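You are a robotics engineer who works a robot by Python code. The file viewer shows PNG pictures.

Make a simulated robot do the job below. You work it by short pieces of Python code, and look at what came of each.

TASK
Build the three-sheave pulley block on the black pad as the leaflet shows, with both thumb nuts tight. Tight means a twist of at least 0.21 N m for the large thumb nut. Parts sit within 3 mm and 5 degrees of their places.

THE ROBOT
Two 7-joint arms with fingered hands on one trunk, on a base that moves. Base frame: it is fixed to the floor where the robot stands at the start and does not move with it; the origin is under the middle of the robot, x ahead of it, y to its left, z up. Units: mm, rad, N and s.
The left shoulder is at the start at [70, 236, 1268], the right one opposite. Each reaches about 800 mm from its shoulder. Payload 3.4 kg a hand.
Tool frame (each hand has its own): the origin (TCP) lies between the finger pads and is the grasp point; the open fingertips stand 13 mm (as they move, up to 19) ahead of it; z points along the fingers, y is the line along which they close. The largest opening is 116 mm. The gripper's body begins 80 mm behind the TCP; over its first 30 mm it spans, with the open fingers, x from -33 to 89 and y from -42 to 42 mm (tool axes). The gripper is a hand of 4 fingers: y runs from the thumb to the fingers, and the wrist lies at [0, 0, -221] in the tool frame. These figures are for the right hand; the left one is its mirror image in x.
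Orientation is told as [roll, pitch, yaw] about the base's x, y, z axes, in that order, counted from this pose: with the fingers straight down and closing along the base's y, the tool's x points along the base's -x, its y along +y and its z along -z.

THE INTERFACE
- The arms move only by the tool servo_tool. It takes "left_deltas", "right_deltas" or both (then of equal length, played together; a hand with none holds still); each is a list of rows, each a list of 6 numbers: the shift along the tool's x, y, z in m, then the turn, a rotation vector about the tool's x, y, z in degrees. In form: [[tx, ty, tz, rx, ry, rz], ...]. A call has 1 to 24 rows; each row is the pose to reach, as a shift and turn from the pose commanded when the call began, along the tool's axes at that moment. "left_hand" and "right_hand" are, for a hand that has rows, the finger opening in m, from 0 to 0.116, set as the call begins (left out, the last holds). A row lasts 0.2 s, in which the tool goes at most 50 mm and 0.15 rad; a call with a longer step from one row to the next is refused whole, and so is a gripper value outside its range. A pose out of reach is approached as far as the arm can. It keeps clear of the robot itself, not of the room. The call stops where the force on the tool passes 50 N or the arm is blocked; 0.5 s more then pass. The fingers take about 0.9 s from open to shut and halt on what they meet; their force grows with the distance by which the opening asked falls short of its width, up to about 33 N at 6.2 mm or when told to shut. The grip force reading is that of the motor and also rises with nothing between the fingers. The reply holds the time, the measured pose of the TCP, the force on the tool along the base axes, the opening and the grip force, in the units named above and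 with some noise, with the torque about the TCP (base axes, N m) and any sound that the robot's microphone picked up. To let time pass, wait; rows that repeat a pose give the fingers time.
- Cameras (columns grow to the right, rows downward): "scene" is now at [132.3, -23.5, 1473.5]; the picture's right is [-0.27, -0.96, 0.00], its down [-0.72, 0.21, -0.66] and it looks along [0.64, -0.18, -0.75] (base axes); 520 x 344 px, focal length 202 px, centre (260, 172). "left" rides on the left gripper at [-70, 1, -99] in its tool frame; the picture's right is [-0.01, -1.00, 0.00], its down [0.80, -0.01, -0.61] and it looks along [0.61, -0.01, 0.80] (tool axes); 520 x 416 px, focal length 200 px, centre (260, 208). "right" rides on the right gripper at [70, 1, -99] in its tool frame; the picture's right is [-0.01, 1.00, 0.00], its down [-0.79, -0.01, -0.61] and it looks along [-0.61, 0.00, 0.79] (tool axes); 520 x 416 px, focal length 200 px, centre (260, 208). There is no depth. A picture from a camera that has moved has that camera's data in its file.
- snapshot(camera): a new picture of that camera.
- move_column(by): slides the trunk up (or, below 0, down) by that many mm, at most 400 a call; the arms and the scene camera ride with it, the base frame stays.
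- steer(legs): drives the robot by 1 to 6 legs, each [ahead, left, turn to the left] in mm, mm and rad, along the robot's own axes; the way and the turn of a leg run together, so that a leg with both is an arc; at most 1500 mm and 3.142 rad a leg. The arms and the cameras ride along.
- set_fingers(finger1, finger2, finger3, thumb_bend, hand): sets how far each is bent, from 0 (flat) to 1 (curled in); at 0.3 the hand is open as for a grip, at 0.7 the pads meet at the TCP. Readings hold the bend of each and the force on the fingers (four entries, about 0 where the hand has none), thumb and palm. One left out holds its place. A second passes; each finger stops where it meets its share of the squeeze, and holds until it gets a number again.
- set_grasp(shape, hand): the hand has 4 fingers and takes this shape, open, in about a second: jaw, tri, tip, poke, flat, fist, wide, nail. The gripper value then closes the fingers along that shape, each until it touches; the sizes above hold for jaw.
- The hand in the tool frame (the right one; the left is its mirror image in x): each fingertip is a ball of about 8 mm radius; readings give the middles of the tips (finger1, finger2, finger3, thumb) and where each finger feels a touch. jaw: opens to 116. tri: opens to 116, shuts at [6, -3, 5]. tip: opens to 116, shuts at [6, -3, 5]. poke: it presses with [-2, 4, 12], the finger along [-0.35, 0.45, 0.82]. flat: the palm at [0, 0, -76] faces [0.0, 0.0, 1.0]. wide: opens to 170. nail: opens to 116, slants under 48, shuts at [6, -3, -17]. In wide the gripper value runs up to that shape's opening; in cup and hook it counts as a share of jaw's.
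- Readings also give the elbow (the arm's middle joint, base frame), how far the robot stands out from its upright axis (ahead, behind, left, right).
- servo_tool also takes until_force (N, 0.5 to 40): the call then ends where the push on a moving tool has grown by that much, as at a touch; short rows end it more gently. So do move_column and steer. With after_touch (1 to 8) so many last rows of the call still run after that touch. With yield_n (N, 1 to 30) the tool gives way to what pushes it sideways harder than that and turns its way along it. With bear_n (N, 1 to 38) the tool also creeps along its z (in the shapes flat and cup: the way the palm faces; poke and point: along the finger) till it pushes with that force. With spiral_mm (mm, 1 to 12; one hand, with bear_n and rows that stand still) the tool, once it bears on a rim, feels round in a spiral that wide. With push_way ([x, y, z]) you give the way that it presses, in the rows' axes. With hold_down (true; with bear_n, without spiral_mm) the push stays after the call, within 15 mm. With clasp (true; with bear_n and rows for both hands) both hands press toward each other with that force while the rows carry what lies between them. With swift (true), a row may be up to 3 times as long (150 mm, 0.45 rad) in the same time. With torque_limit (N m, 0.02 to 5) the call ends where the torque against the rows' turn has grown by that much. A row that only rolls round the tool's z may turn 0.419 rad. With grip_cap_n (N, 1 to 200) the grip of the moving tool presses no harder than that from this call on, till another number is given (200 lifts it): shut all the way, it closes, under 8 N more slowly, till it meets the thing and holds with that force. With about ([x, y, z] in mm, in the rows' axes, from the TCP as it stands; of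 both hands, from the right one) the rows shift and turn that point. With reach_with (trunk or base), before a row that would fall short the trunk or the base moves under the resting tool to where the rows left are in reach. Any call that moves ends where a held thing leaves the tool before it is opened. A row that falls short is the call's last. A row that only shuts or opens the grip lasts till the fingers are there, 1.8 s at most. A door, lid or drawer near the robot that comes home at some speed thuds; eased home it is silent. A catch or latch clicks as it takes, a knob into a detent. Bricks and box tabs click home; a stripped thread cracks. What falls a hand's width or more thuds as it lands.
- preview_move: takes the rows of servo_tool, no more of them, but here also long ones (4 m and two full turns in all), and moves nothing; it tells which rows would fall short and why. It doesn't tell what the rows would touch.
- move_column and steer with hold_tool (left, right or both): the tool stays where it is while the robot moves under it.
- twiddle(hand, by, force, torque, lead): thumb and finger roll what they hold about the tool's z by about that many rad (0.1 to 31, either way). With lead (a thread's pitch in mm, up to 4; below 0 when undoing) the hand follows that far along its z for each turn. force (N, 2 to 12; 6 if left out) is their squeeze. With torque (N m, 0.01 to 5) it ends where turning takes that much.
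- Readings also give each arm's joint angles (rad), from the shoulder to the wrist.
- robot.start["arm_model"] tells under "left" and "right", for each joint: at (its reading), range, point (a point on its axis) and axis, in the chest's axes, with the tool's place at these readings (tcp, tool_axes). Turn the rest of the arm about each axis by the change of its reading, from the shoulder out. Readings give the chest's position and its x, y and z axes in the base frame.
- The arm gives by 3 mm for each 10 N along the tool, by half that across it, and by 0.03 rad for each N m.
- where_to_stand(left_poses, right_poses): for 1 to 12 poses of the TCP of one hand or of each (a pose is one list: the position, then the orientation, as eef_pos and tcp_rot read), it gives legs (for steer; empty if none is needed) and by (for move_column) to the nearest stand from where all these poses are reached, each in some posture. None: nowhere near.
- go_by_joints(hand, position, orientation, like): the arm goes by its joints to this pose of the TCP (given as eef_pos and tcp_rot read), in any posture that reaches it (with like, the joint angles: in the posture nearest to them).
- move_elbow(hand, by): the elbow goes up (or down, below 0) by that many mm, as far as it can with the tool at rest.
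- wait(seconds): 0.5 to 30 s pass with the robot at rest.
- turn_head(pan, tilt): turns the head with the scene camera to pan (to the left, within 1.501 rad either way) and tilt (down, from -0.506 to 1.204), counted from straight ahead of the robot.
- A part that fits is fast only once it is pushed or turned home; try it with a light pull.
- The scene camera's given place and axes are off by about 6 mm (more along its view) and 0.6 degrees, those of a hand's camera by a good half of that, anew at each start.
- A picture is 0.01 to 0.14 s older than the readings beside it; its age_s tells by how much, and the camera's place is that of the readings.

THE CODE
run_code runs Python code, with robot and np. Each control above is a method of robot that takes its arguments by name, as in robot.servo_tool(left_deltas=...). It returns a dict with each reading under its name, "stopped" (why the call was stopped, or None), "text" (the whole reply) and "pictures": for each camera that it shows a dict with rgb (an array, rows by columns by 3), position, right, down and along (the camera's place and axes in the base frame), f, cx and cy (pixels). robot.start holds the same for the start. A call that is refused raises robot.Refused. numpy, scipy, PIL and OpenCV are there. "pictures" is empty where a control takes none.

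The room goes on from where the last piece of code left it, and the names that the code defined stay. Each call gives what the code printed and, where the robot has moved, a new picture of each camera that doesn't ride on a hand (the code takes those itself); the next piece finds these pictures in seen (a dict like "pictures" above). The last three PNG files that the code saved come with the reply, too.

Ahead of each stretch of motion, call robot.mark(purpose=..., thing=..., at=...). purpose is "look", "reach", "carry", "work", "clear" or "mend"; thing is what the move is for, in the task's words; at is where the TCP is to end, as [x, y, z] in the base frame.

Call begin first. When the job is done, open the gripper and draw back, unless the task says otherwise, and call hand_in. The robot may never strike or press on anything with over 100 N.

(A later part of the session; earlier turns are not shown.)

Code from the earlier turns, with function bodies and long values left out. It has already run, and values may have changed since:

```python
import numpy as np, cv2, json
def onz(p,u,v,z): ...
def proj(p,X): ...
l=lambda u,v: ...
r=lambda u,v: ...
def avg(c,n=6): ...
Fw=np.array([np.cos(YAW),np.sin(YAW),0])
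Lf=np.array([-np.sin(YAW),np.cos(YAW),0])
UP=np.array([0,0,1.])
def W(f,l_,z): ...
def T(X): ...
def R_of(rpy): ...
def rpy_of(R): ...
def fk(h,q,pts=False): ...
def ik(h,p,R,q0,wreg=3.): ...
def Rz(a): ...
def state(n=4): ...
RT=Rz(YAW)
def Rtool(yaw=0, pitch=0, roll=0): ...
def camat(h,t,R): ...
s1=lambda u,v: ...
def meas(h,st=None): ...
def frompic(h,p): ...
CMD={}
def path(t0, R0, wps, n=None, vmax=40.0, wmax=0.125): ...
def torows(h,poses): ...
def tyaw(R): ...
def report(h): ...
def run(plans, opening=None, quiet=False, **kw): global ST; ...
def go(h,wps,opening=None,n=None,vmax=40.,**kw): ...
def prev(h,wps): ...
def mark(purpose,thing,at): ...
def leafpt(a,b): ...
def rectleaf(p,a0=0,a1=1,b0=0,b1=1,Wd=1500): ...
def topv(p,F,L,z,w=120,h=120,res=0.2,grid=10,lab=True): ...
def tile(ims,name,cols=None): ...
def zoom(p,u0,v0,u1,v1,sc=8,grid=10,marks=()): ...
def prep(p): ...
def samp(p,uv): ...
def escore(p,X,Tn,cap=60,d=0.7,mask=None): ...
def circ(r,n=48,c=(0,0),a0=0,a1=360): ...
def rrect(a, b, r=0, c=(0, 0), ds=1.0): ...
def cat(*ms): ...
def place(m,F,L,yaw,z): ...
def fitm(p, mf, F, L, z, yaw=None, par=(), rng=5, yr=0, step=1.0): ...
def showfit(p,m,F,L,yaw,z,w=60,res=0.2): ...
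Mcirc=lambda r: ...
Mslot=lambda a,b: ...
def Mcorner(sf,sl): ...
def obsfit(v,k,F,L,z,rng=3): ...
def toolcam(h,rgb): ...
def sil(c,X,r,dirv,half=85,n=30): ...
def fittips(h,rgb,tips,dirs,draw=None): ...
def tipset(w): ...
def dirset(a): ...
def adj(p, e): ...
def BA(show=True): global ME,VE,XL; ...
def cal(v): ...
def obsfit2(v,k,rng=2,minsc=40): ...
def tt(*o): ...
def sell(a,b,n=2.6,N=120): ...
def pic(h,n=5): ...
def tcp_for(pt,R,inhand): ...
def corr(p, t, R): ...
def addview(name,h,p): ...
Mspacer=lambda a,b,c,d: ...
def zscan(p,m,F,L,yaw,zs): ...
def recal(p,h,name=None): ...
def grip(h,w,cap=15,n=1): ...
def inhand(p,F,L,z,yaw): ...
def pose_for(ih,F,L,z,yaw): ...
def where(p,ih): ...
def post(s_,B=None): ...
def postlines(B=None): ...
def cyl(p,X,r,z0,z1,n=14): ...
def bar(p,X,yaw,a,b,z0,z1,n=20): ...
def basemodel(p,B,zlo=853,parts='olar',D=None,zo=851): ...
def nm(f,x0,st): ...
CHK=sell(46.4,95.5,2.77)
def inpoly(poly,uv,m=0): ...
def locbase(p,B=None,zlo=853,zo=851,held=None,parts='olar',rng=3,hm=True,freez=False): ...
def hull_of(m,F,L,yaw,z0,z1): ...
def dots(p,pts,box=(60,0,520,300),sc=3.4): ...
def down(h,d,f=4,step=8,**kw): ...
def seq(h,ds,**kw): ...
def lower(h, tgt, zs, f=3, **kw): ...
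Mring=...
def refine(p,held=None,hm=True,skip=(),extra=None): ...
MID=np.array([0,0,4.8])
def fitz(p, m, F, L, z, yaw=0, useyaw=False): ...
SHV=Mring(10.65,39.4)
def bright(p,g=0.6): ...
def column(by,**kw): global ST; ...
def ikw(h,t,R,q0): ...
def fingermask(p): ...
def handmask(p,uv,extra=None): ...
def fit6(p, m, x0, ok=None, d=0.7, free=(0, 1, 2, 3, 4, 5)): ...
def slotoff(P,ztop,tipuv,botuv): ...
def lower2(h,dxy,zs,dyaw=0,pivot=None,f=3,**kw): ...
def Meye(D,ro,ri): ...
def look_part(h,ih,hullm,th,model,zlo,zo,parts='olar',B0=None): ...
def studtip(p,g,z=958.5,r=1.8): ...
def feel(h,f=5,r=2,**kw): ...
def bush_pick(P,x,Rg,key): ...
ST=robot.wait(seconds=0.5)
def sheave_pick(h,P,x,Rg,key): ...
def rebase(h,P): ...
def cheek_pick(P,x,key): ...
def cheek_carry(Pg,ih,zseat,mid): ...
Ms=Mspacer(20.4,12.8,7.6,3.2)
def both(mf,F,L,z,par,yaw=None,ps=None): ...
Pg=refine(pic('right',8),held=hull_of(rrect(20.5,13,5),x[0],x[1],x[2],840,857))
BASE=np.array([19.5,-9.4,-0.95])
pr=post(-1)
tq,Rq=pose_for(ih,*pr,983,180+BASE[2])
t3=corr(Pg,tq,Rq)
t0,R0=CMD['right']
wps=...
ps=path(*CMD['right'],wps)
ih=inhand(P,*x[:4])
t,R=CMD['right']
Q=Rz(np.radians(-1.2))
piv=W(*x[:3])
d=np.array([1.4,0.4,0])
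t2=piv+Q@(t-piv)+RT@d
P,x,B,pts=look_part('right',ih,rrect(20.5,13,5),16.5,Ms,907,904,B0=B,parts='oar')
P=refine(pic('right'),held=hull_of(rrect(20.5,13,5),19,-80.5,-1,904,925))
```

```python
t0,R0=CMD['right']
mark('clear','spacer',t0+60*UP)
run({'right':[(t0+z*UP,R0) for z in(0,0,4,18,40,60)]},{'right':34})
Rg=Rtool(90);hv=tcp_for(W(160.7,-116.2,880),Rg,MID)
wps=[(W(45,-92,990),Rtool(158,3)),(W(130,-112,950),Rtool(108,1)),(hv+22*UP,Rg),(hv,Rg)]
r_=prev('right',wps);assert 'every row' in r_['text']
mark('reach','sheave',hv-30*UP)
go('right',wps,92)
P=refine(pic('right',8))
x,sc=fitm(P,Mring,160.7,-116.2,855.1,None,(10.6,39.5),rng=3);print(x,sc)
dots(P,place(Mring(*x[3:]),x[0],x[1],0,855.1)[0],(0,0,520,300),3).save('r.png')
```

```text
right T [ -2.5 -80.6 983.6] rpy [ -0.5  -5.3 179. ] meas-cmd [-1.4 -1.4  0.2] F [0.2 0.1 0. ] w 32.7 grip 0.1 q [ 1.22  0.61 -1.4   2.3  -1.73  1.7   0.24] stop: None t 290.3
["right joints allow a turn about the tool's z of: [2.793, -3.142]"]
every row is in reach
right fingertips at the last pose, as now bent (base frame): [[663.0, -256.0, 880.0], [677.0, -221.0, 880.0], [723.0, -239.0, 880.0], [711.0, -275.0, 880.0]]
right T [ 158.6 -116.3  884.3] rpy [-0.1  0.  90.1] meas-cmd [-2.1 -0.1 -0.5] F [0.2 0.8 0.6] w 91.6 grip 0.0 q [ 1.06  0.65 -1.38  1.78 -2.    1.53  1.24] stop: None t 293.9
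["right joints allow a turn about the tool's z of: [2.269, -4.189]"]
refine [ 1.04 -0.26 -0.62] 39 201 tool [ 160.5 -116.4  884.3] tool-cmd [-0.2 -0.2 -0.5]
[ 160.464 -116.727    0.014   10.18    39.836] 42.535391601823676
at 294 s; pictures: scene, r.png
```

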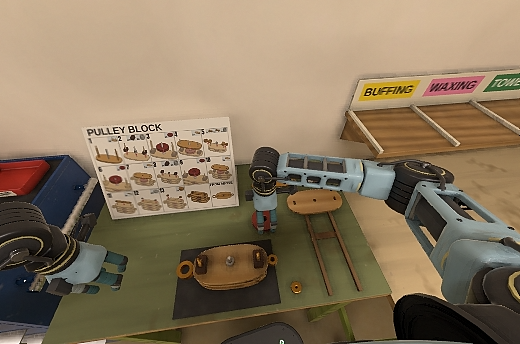

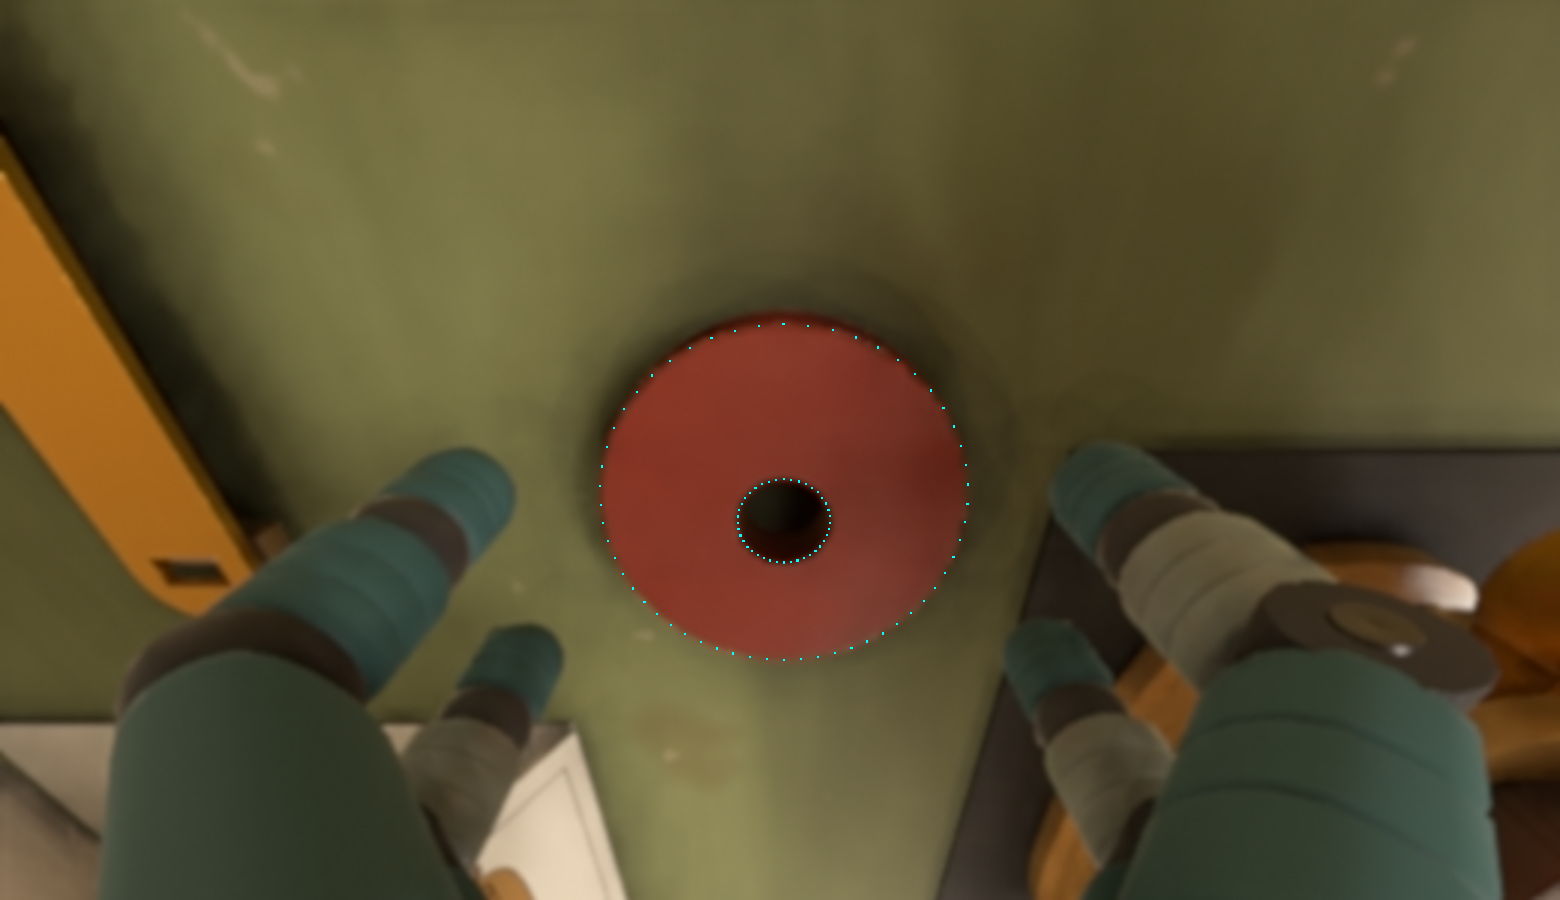

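```python
PR5=P
Pg,ih=sheave_pick('right',P,x,Rg,'shC');print(ih[0])
tq,Rq=pose_for(ih,*BASE[:2],962,0);t3=corr(Pg,tq,Rq);t0,R0=CMD['right']
wps=[(t0+25*UP,R0),(W(128,-62,950),R0),(W(70,-16,976),t3[1]),(t3[0]+6*UP+2*Fw,t3[1]),t3]
r_=prev('right',wps);assert 'every row' in r_['text']
mark('carry','sheave',pose_for(ih,*BASE[:2],919.5,0)[0])
go('right',wps)
P,x,B,pts=look_part('right',ih,circ(40),14.5,SHV,923,905)
print('axle',B[:2],'part',x[:4],'d',B[:2]-x[:2])
dots(P,pts,(60,0,480,300),3.6).save('r.png')
```

```text
right T [ 160.7 -116.4  855.9] rpy [-0.   0.1 89.9] meas-cmd [0.1 0.  0.2] F [-0.7  0.5  1. ] w 91.6 grip 0.0 q [ 1.02  0.63 -1.4   1.72 -2.04  1.47  1.23] stop: None t 295.7
["right joints allow a turn about the tool's z of: [2.269, -4.189]"]
right T [ 160.6 -116.4  855.6] rpy [ 0.   0.1 89.8] meas-cmd [-0.   0.1 -0.1] F [-0.5 -0.2  0.4] w 64.1 grip 11.8 q [ 1.02  0.63 -1.4   1.72 -2.04  1.47  1.23] stop: None t 296.9
["right joints allow a turn about the tool's z of: [2.269, -4.189]"]
[[19.6, 39.7, 4.7], [-19.0, 42.6, 4.6], [-19.0, -40.2, 5.2], [18.5, -40.2, 3.5]] [10.4, 10.0, 10.0, 0.0, 9.6, 0.0]
refine [ 0.33 -1.25 -1.13] 44 88 tool [ 160.  -116.8  854. ] tool-cmd [-0.6 -0.3 -1.6]
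[[16.3, 34.8, 5.4], [-14.6, 38.1, 5.1], [-15.9, -35.4, 4.8], [16.3, -35.3, 3.6]]
[ 159.607 -117.426    0.009   10.1     39.24 ] 41.631415126278824
[ 159.614 -116.814  854.276]
[ 0.599  0.398 -1.067]
every row is in reach
right fingertips at the last pose, as now bent (base frame): [[557.0, -99.0, 957.0], [569.0, -63.0, 957.0], [645.0, -93.0, 958.0], [632.0, -128.0, 959.0]]
right T [ 19.5 -10.  963.6] rpy [-0.1  0.1 89.8] meas-cmd [-1.  -1.5  1. ] F [-0.1  0.2 -1.1] w 63.8 grip 12.5 q [ 1.19  0.33 -1.44  2.06 -1.9   1.74  1.83] stop: None t 299.1
["right joints allow a turn about the tool's z of: [1.222, -4.887]"]
refine [ 0.84 -0.2  -0.05] 40 74 tool [ 21.3  -9.8 963.5] tool-cmd [ 0.8 -1.3  1. ]
part by grasp [ 20.87 -10.37 964.59] [ 0.   -0.09  0.04] [10.9, 10.5, 10.7, 0.0, 10.2, 0.0]
fit6 [ 20.79 -10.46 964.59   1.23   0.     0.  ] 36 76
base [ 19.31 -10.45  -1.08] 47 n 79
axle [ 19.307 -10.452] part [ 20.79  -10.459 964.59    1.233] d [-1.483  0.007]
at 299 s; pictures: scene, r.png
```

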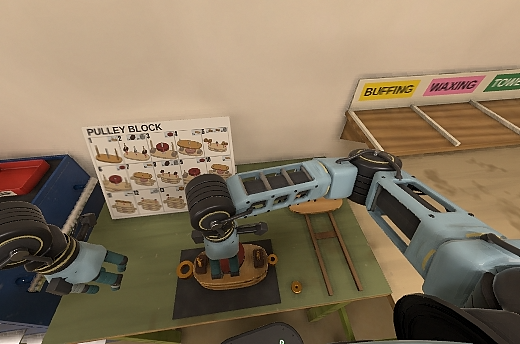

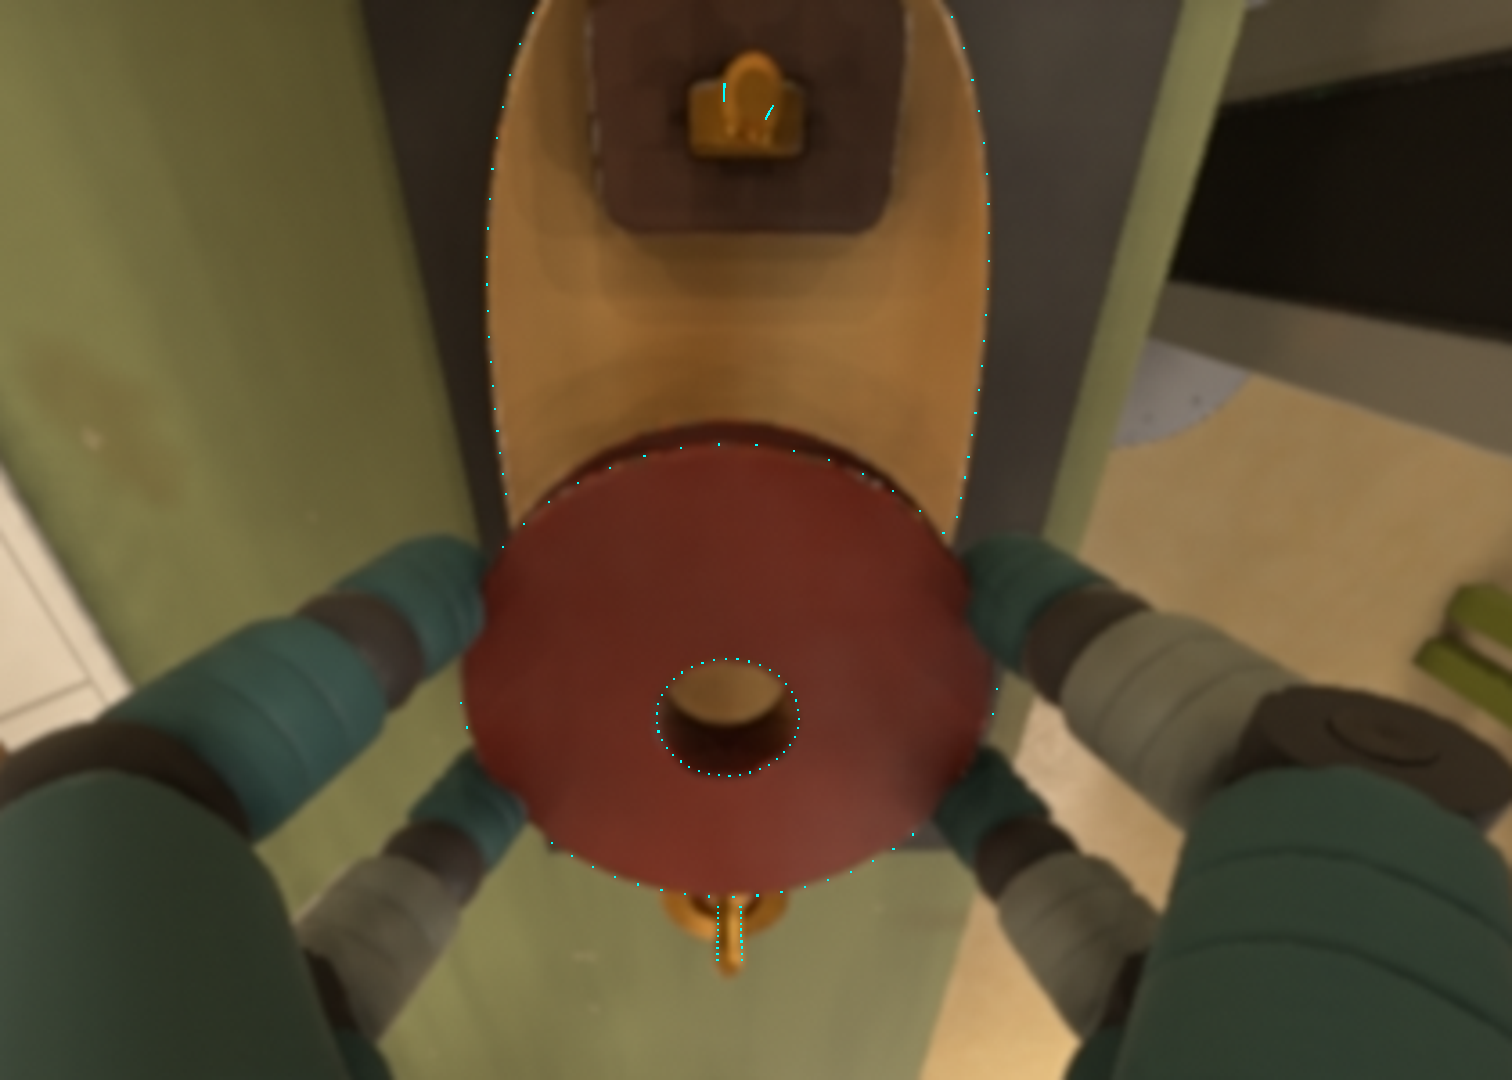

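```python
rebase('right',P);ih=inhand(P,*x[:3],0)
seq('right',[(-0.6,0.1,-3),(-1.2,0.3,-7),(-1.2,0.3,-12),(-1.2,0.3,-17),(-1.2,0.3,-22),(-1.2,0.3,-25.5),(-1.2,0.3,-27)],until_force=3)
P,x,B,pts=look_part('right',ih,circ(40),14.5,SHV,923,905,B0=B)
print('axle',B[:2],'part',x[:4],'d',B[:2]-x[:2])
dots(P,pts,(60,0,480,300),3.6).save('r.png')
zoom(bright(P),230,170,295,230,14,5,marks=[place(circ(2.5,24),*x[:2],0,940.7)[0],place(circ(10.6,40),*x[:2],0,x[2])[0]]).save('r2.png')
```

```text
right T [ 18.8  -8.3 939.4] rpy [-0.   0.1 89.9] meas-cmd [0. 0. 0.] F [ 1.1  0.3 -0.2] w 63.8 grip 11.7 q [ 1.16  0.33 -1.49  2.03 -1.95  1.69  1.81] stop: stopped in row 7 (right hand): the force on the tool changed by as much as was asked; the commanded pose now lies on the row's line, as far along as the tool got t 301.2
["right joints allow a turn about the tool's z of: [1.396, -4.887]", "stopped in row 7 (right hand): the force on the tool changed by as much as was asked; the commanded pose now lies on the row's line, as far along as the tool got"]
refine [ 0.37 -0.11 -0.38] 39 105 tool [ 19.4  -8.6 938.8] tool-cmd [ 0.6 -0.2 -0.6]
part by grasp [ 18.94  -9.24 939.84] [-0.02  0.01 -0.06] [11.6, 10.7, 11.2, 0.0, 10.7, 0.0]
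fit6 [ 19.02  -9.12 939.84  -0.09   0.     0.  ] 39 75
base [19.07 -9.15 -1.24] 43 n 96
axle [19.073 -9.152] part [ 19.019  -9.118 939.835  -0.094] d [ 0.054 -0.033]
at 301 s; pictures: scene, r.png, r2.png
```

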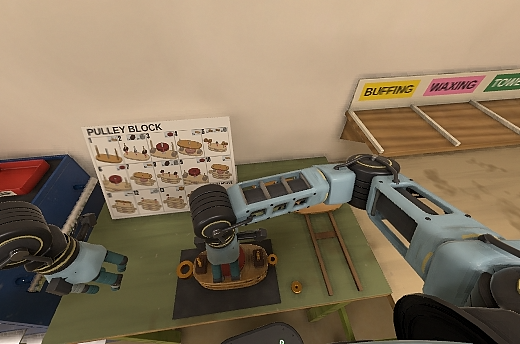

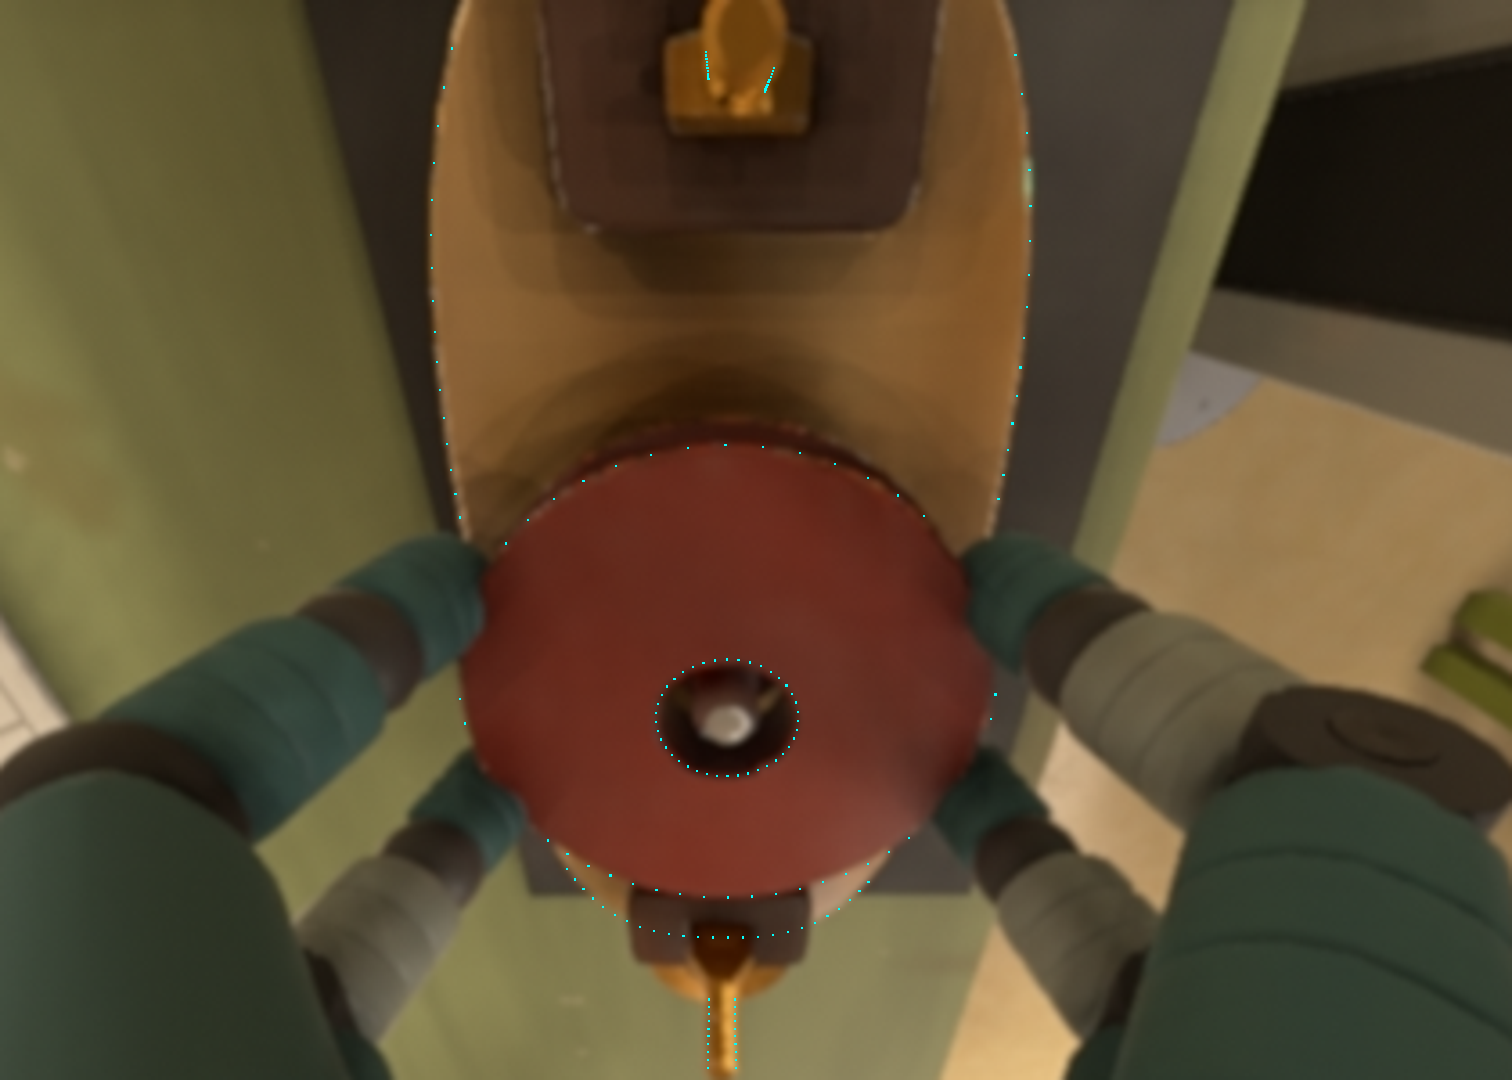

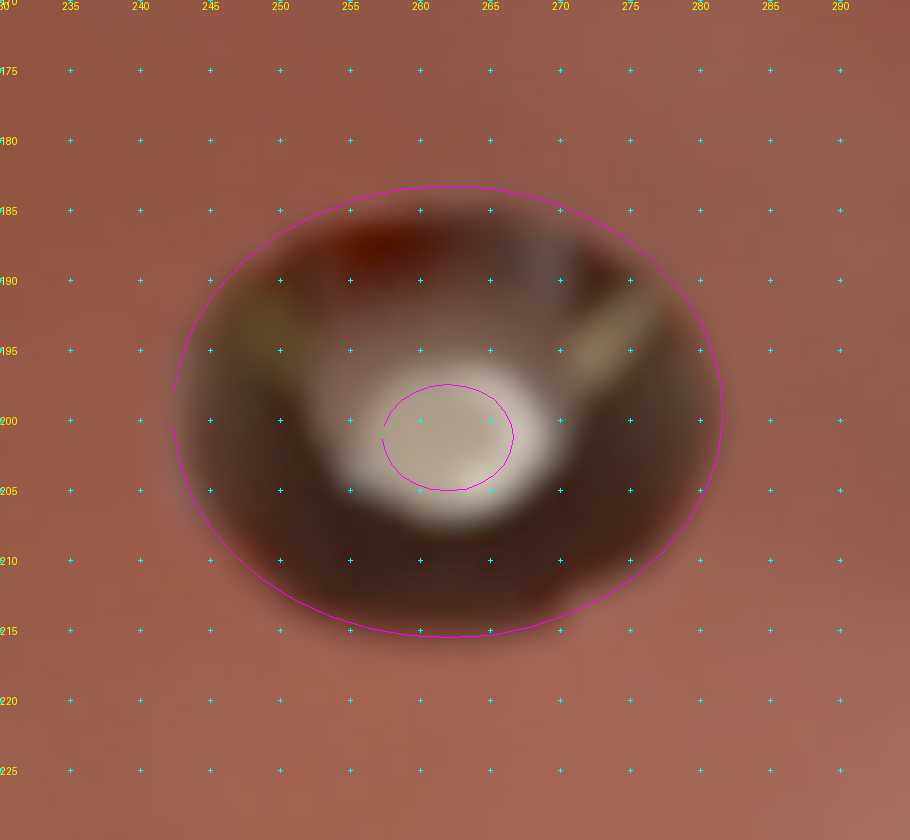

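```python
lower2('right',np.array([0.,0.]),[1.5,3,4.5,6,8,10.5,13,15.5,18,19.5,21,22],f=4)
P=refine(pic('right'),held=hull_of(circ(40),19,-9.2,0,904,940));print(where(P,ih),ST['right_finger forces'])
zoom(P,60,0,480,300,3.6,0).save('r.png')
```

```text
right T [ 19.   -7.9 939.3] rpy [-0.   0.1 89.9] meas-cmd [0. 0. 0.] F [ 0.4  0.6 -1. ] w 63.8 grip 11.6 q [ 1.16  0.33 -1.49  2.03 -1.95  1.69  1.81] stop: stopped in row 3 (right hand): the force on the tool changed by as much as was asked; the commanded pose now lies on the row's line, as far along as the tool got t 302.3
["right joints allow a turn about the tool's z of: [1.396, -4.887]", "stopped in row 3 (right hand): the force on the tool changed by as much as was asked; the commanded pose now lies on the row's line, as far along as the tool got"]
refine [ 0.39 -0.34 -0.22] 39 107 tool [ 19.7  -8.5 938.8] tool-cmd [ 0.7 -0.5 -0.5]
(array([ 19.176,  -9.155, 939.91 ]), array([-0.011,  0.016, -0.063])) [11.5, 11.0, 11.3, 0.0, 11.1, 0.0]
at 302 s; pictures: scene, r.png
```

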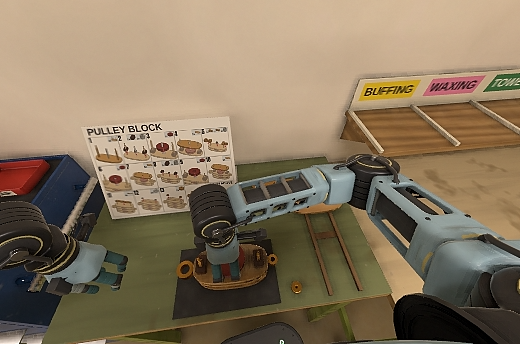

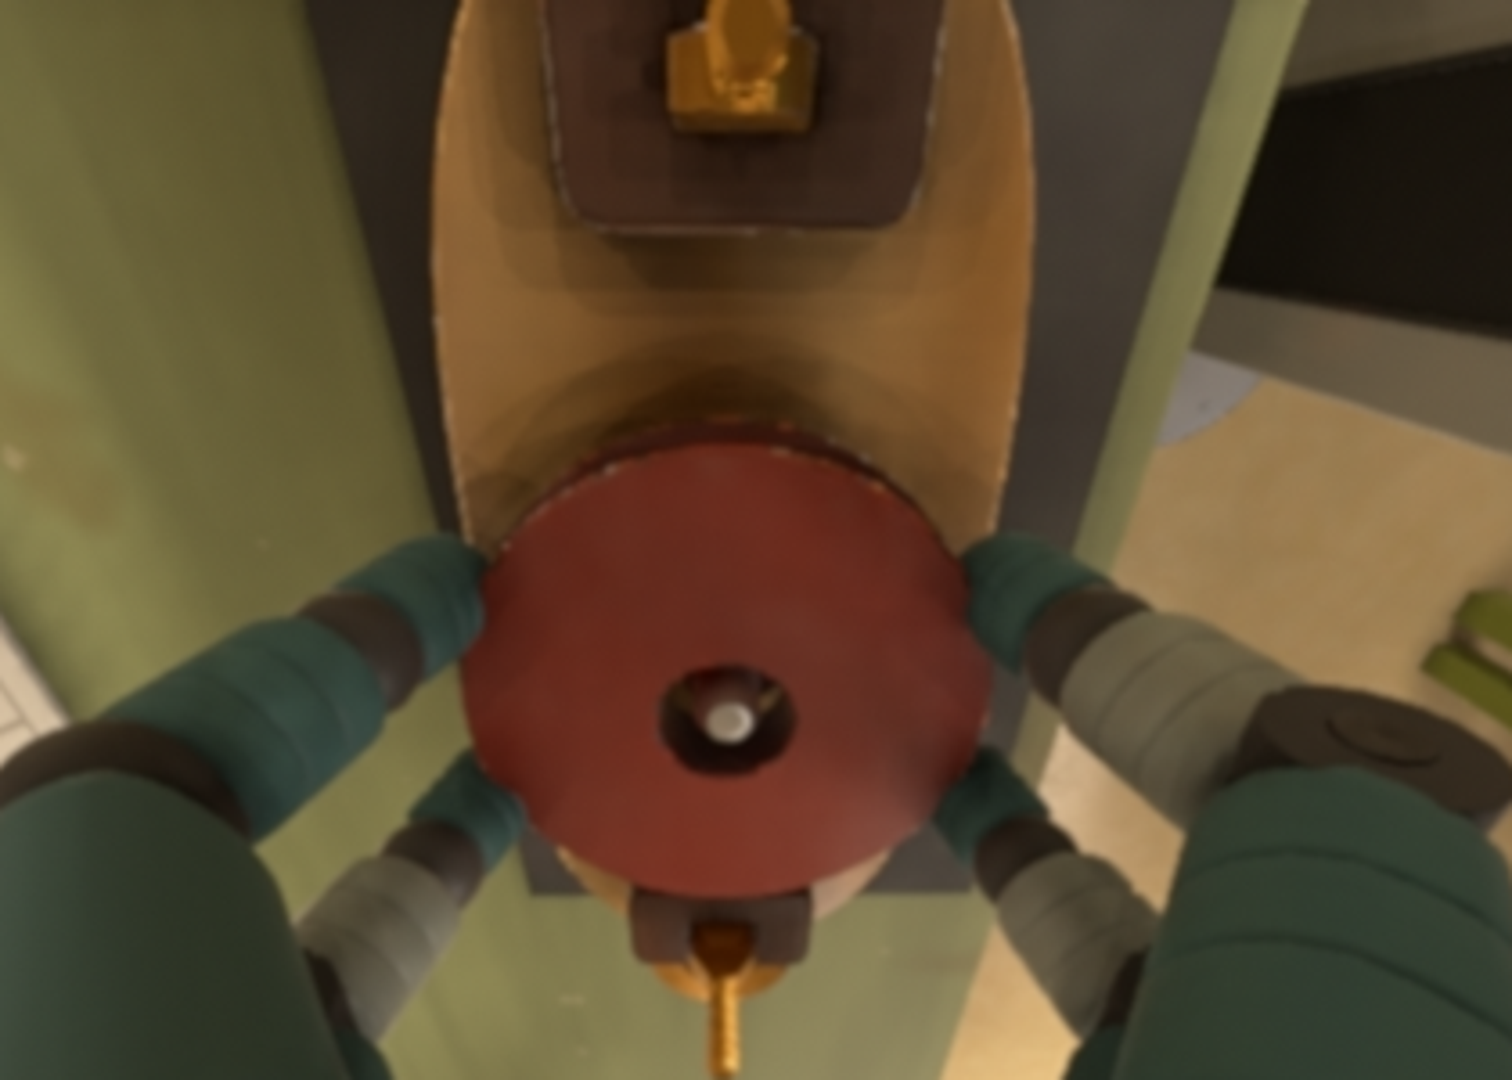

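```python
P=refine(pic('right',10),held=hull_of(circ(40),19,-9.2,0,904,940))
X,e=where(P,ih)
xz,sc=fitz(P,SHV,X[0],X[1],X[2]);print('sheave with z',xz,sc)
xr,sc=fitm(P,Mring,X[0],X[1],X[2],None,(10.4,39.5),rng=1);print(xr)
for z in (920.5,922,923.5):
    print(z,'spacer inner edge',T(onz(P,60+742/3.6,232/3.6,z)).round(2),'corners',T(onz(P,60+552/3.6,100/3.6,z)).round(1),T(onz(P,60+932/3.6,100/3.6,z)).round(1))
xo=fitz(P,place and (CHK),19.2,-9.2,905,-1.1,True);print('cheek with z',xo)
for z in (939.7,940.7,941.7): print('axle tip',T(onz(P,60+729/3.6,723/3.6,z)).round(2))
zoom(bright(P),200,0,330,80,11,5).save('r.png')
zoom(bright(P),220,235,300,305,12,5).save('r2.png')
```

```text
refine [ 0.36 -0.19 -0.29] 39 107 tool [ 19.6  -8.3 938.8] tool-cmd [ 0.6 -0.4 -0.5]
sheave with z [ 19.23   -8.704 939.487] 35.63472366333008
[19.297 -8.917  0.002 10.192 39.355]
920.5 spacer inner edge [ 16.9  -67.95 920.5 ] corners [ 38.2 -80.2 920.5] [ -4.2 -79.6 920.5]
922 spacer inner edge [ 16.93 -67.99 922.  ] corners [ 37.9 -80.1 922. ] [ -3.9 -79.5 922. ]
923.5 spacer inner edge [ 16.96 -68.03 923.5 ] corners [ 37.6 -79.9 923.5] [ -3.6 -79.4 923.5]
cheek with z (array([ 19.062,  -9.91 , 905.146,  -1.316]), np.float64(30.814538955688477))
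axle tip [ 18.95  -8.49 939.7 ]
axle tip [ 18.96  -9.2  940.7 ]
axle tip [ 18.96  -9.91 941.7 ]
at 302 s; pictures: r.png, r2.png
```

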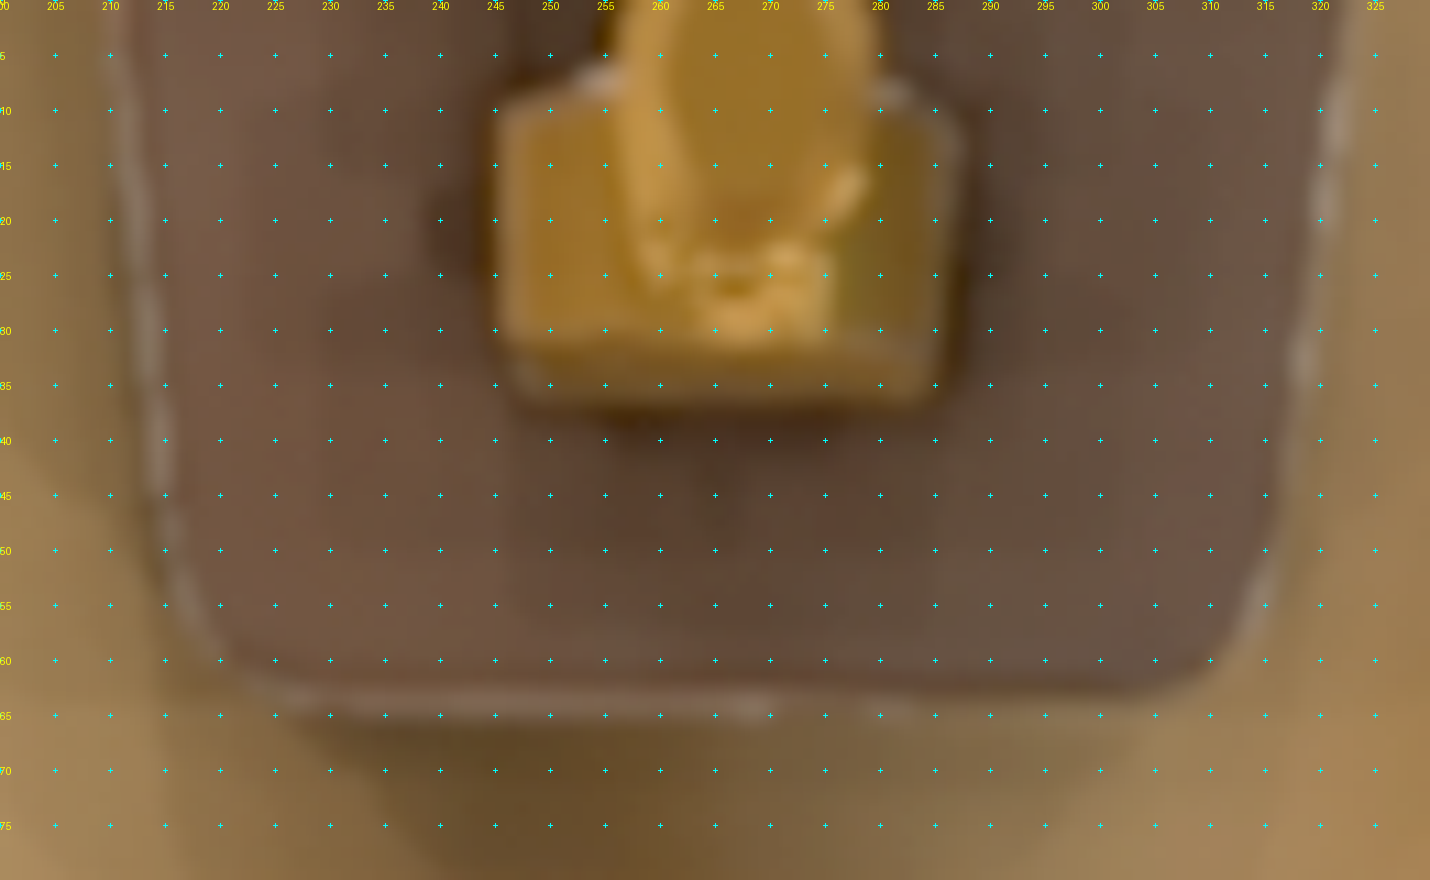

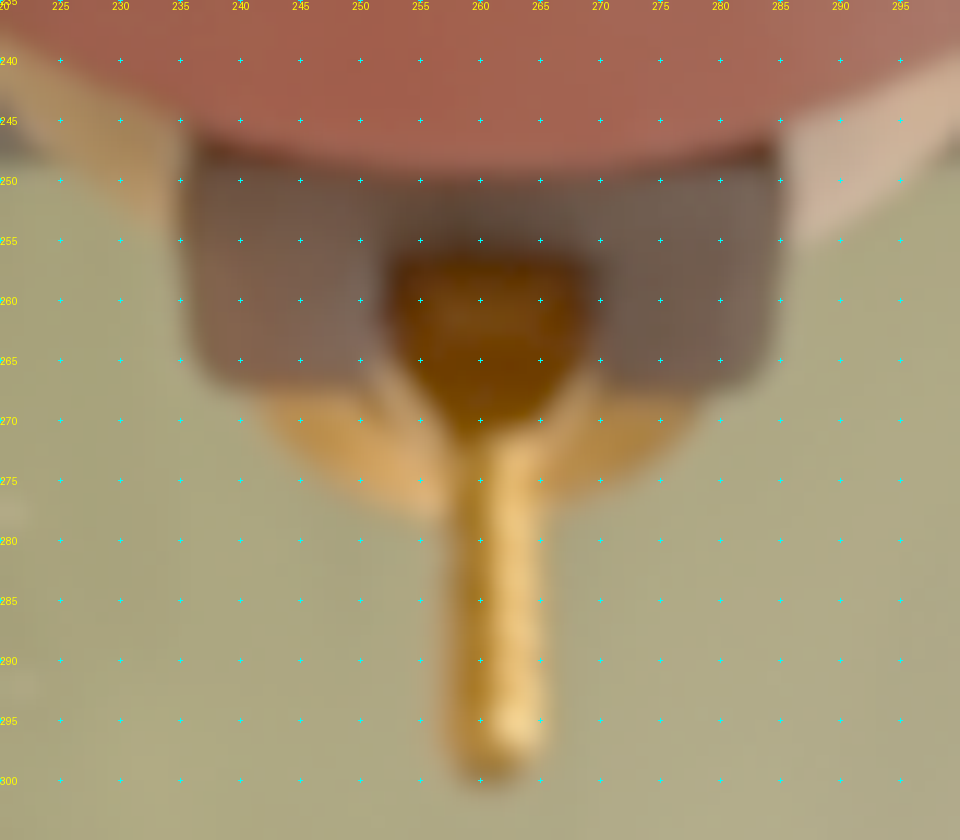

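```python
lower2('right',np.array([-0.3,-1.0]),[0,1.2,2.4,3.6,5,6.5,8.5,11,13.5,16,18,19.5,21,22],f=5)
P=refine(pic('right'),held=hull_of(circ(40),19,-9.2,0,904,940));print(where(P,ih),ST['right_finger forces'],ST.get('right_ft_torque'))
zoom(P,60,0,480,300,3.6,0).save('r.png')
```

```text
right T [ 18.1 -10.2 938.4] rpy [ 0.   0.1 89.8] meas-cmd [0. 0. 0.] F [ 0.3  0.  -0.4] w 63.5 grip 11.8 q [ 1.16  0.33 -1.49  2.04 -1.95  1.69  1.81] stop: stopped in row 5 (right hand): the force on the tool changed by as much as was asked; the commanded pose now lies on the row's line, as far along as the tool got t 303.8
["right joints allow a turn about the tool's z of: [1.396, -4.887]", "stopped in row 5 (right hand): the force on the tool changed by as much as was asked; the commanded pose now lies on the row's line, as far along as the tool got"]
refine [ 1.3  -0.32 -1.47] 39 109 tool [ 19.4  -9.6 938.8] tool-cmd [1.3 0.6 0.4]
(array([ 18.931, -10.328, 939.846]), array([-0.099,  0.097, -0.041])) [11.7, 11.2, 11.8, 0.0, 11.5, 0.0] [-0.01, 0.01, -0.03]
at 304 s; pictures: scene, r.png
```

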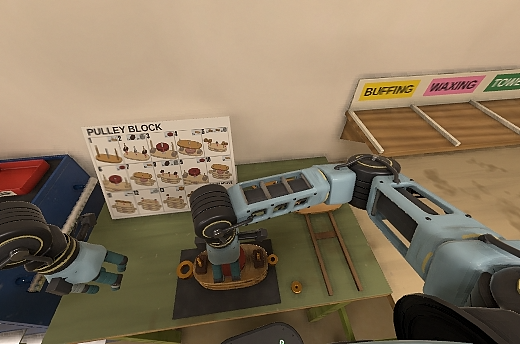

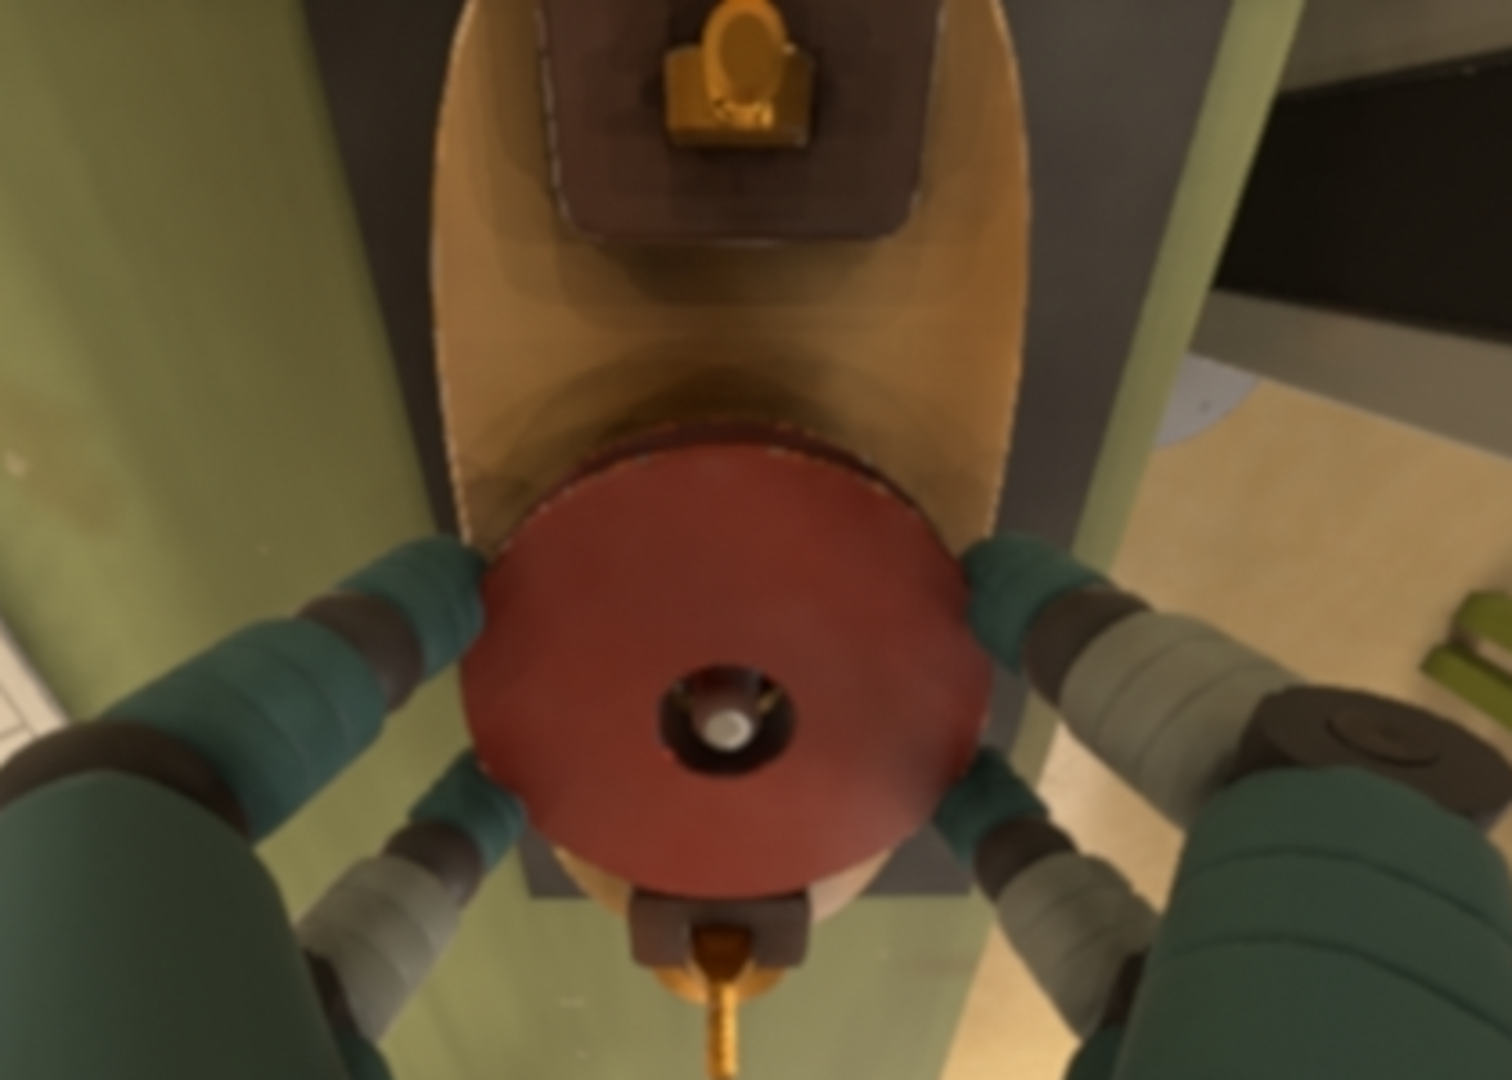

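```python
import os,glob
print(sorted(glob.glob('/workdir/runs/start0/*'),key=os.path.getmtime)[-24:])
print(P['f'],P['cx'],P['cy'],ME)
def camat(p,t,R):
    Q=R@p['R'].T;q=dict(p)
    q['position']=t+Q@(p['position']-p['t'])
    for k in('right','down','along'): q[k]=Q@p[k]
    q['t']=t;q['R']=R;return q
Pq=camat(P,W(-1.6,-80.6,921.5),Rtool(179,5.3,-0.45))
for nme,X in [('stud tip',(18.2,-80.6,958.5)),('axle tip',(19.3,-9.5,940.7)),('bush 920',(19.3,-9.5,920)),('bush 924',(19.3,-9.5,924)),('905',(19.3,-9.5,905)),('909',(19.3,-9.5,909))]: print(nme,(proj(Pq,W(*X))*3.6).round(0))
PL=pic('left',10);zoom(PL,400,60,520,260,7,10).save('l.png')
S=pic('scene',10);zoom(S,170,215,290,300,11,10).save('s.png')
```

```text
['/workdir/runs/start0/now.json', '/workdir/runs/start0/printed.txt', '/workdir/runs/start0/l2.png', '/workdir/runs/start0/l.png', '/workdir/runs/start0/t.png', '/workdir/runs/start0/s.png', '/workdir/runs/start0/z.png', '/workdir/runs/start0/r2.png', '/workdir/runs/start0/r.png', '/workdir/runs/start0/pics']
200.2 260.0 208.0 {'left': array([-0.579, -2.886, -3.146, -0.02 , -0.504,  0.013]), 'right': array([-1.11 , -0.092, 11.931, -0.045,  0.014, -0.028]), 'scene': array([ 2.033, -2.752, -0.237,  0.043, -0.497, -0.025])}
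stud tip [935. 814.]
axle tip [316. 700.]
bush 920 [413. 605.]
bush 924 [397. 621.]
905 [467. 552.]
909 [454. 565.]
at 304 s; pictures: l.png, s.png
```

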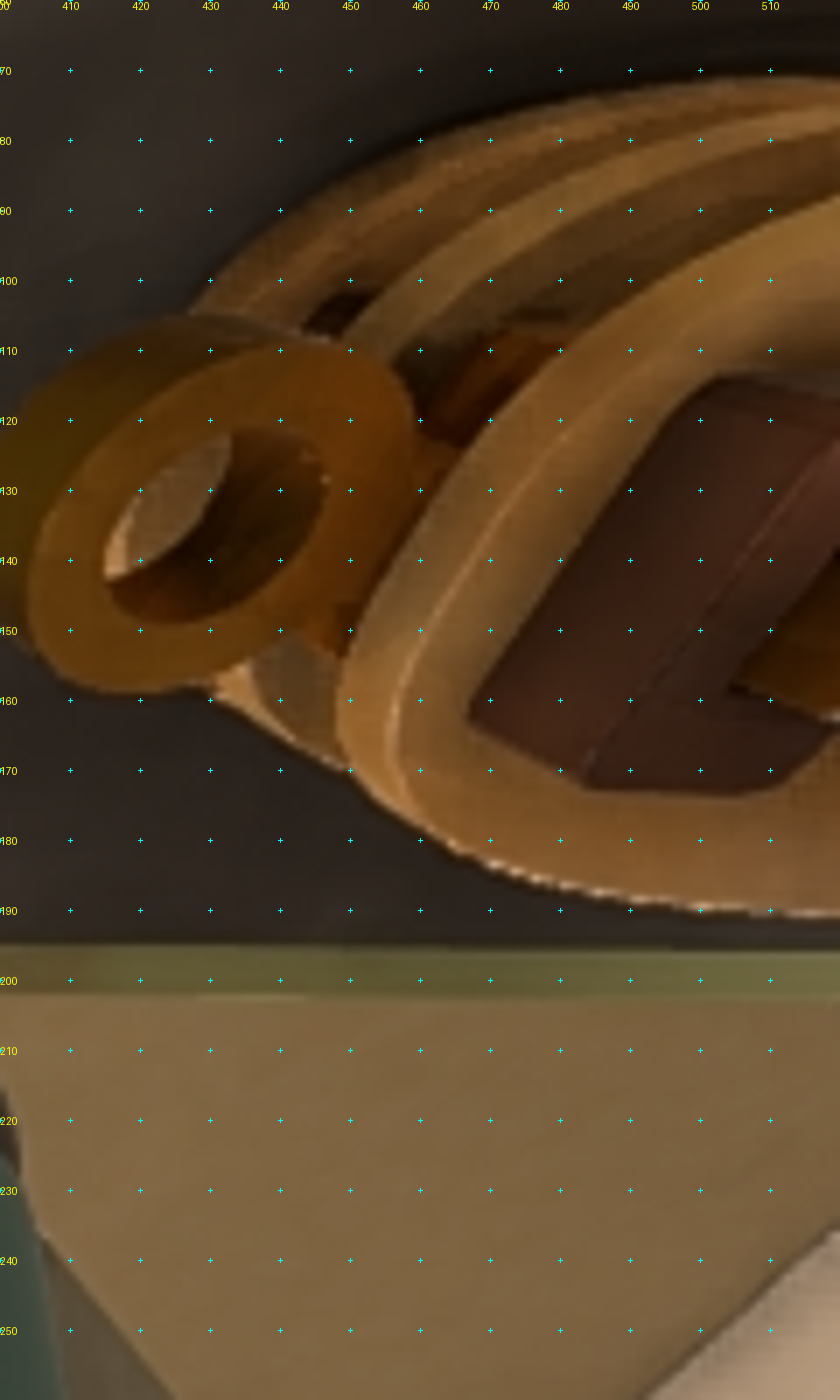

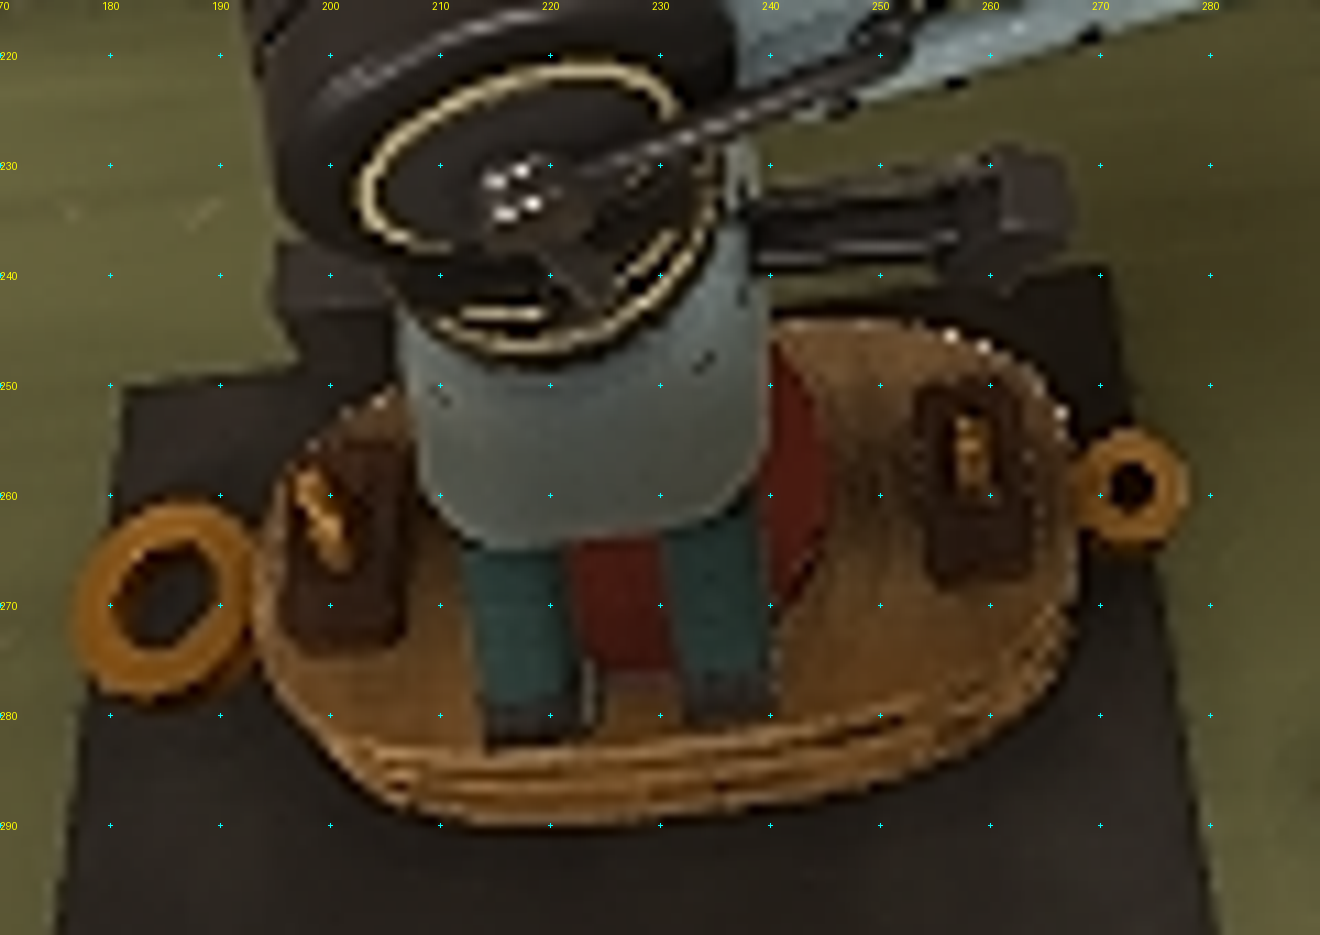

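```python
mark('work','sheave',CMD['right'][0]-18*UP)
feel('right',5,2)
P=refine(pic('right'),held=hull_of(circ(40),19,-9.2,0,904,940));print(where(P,ih),ST['right_finger forces'],ST.get('right_ft_torque'))
zoom(P,60,0,480,300,3.6,0).save('r.png')
```

```text
right T [ 18.7  -8.8 935.4] rpy [-0.   0.1 89.9] meas-cmd [0. 0. 0.] F [-0.3 -0.4 -1.3] w 63.1 grip 12.1 q [ 1.15  0.34 -1.49  2.03 -1.96  1.69  1.81] stop: None t 321.1
["right joints allow a turn about the tool's z of: [1.396, -4.887]", 'the right tool went since the first touch: [0.7, -0.5, -3.1]']
refine [ 1.12 -0.7  -0.97] 40 102 tool [ 20.1  -9.5 935.4] tool-cmd [ 1.4 -0.7 -0. ]
(array([ 19.637, -10.177, 936.457]), array([-0.094,  0.024, -0.041])) [12.7, 11.0, 12.4, 0.1, 11.7, 0.1] [0.0, 0.01, 0.0]
at 321 s; pictures: scene, r.png
```

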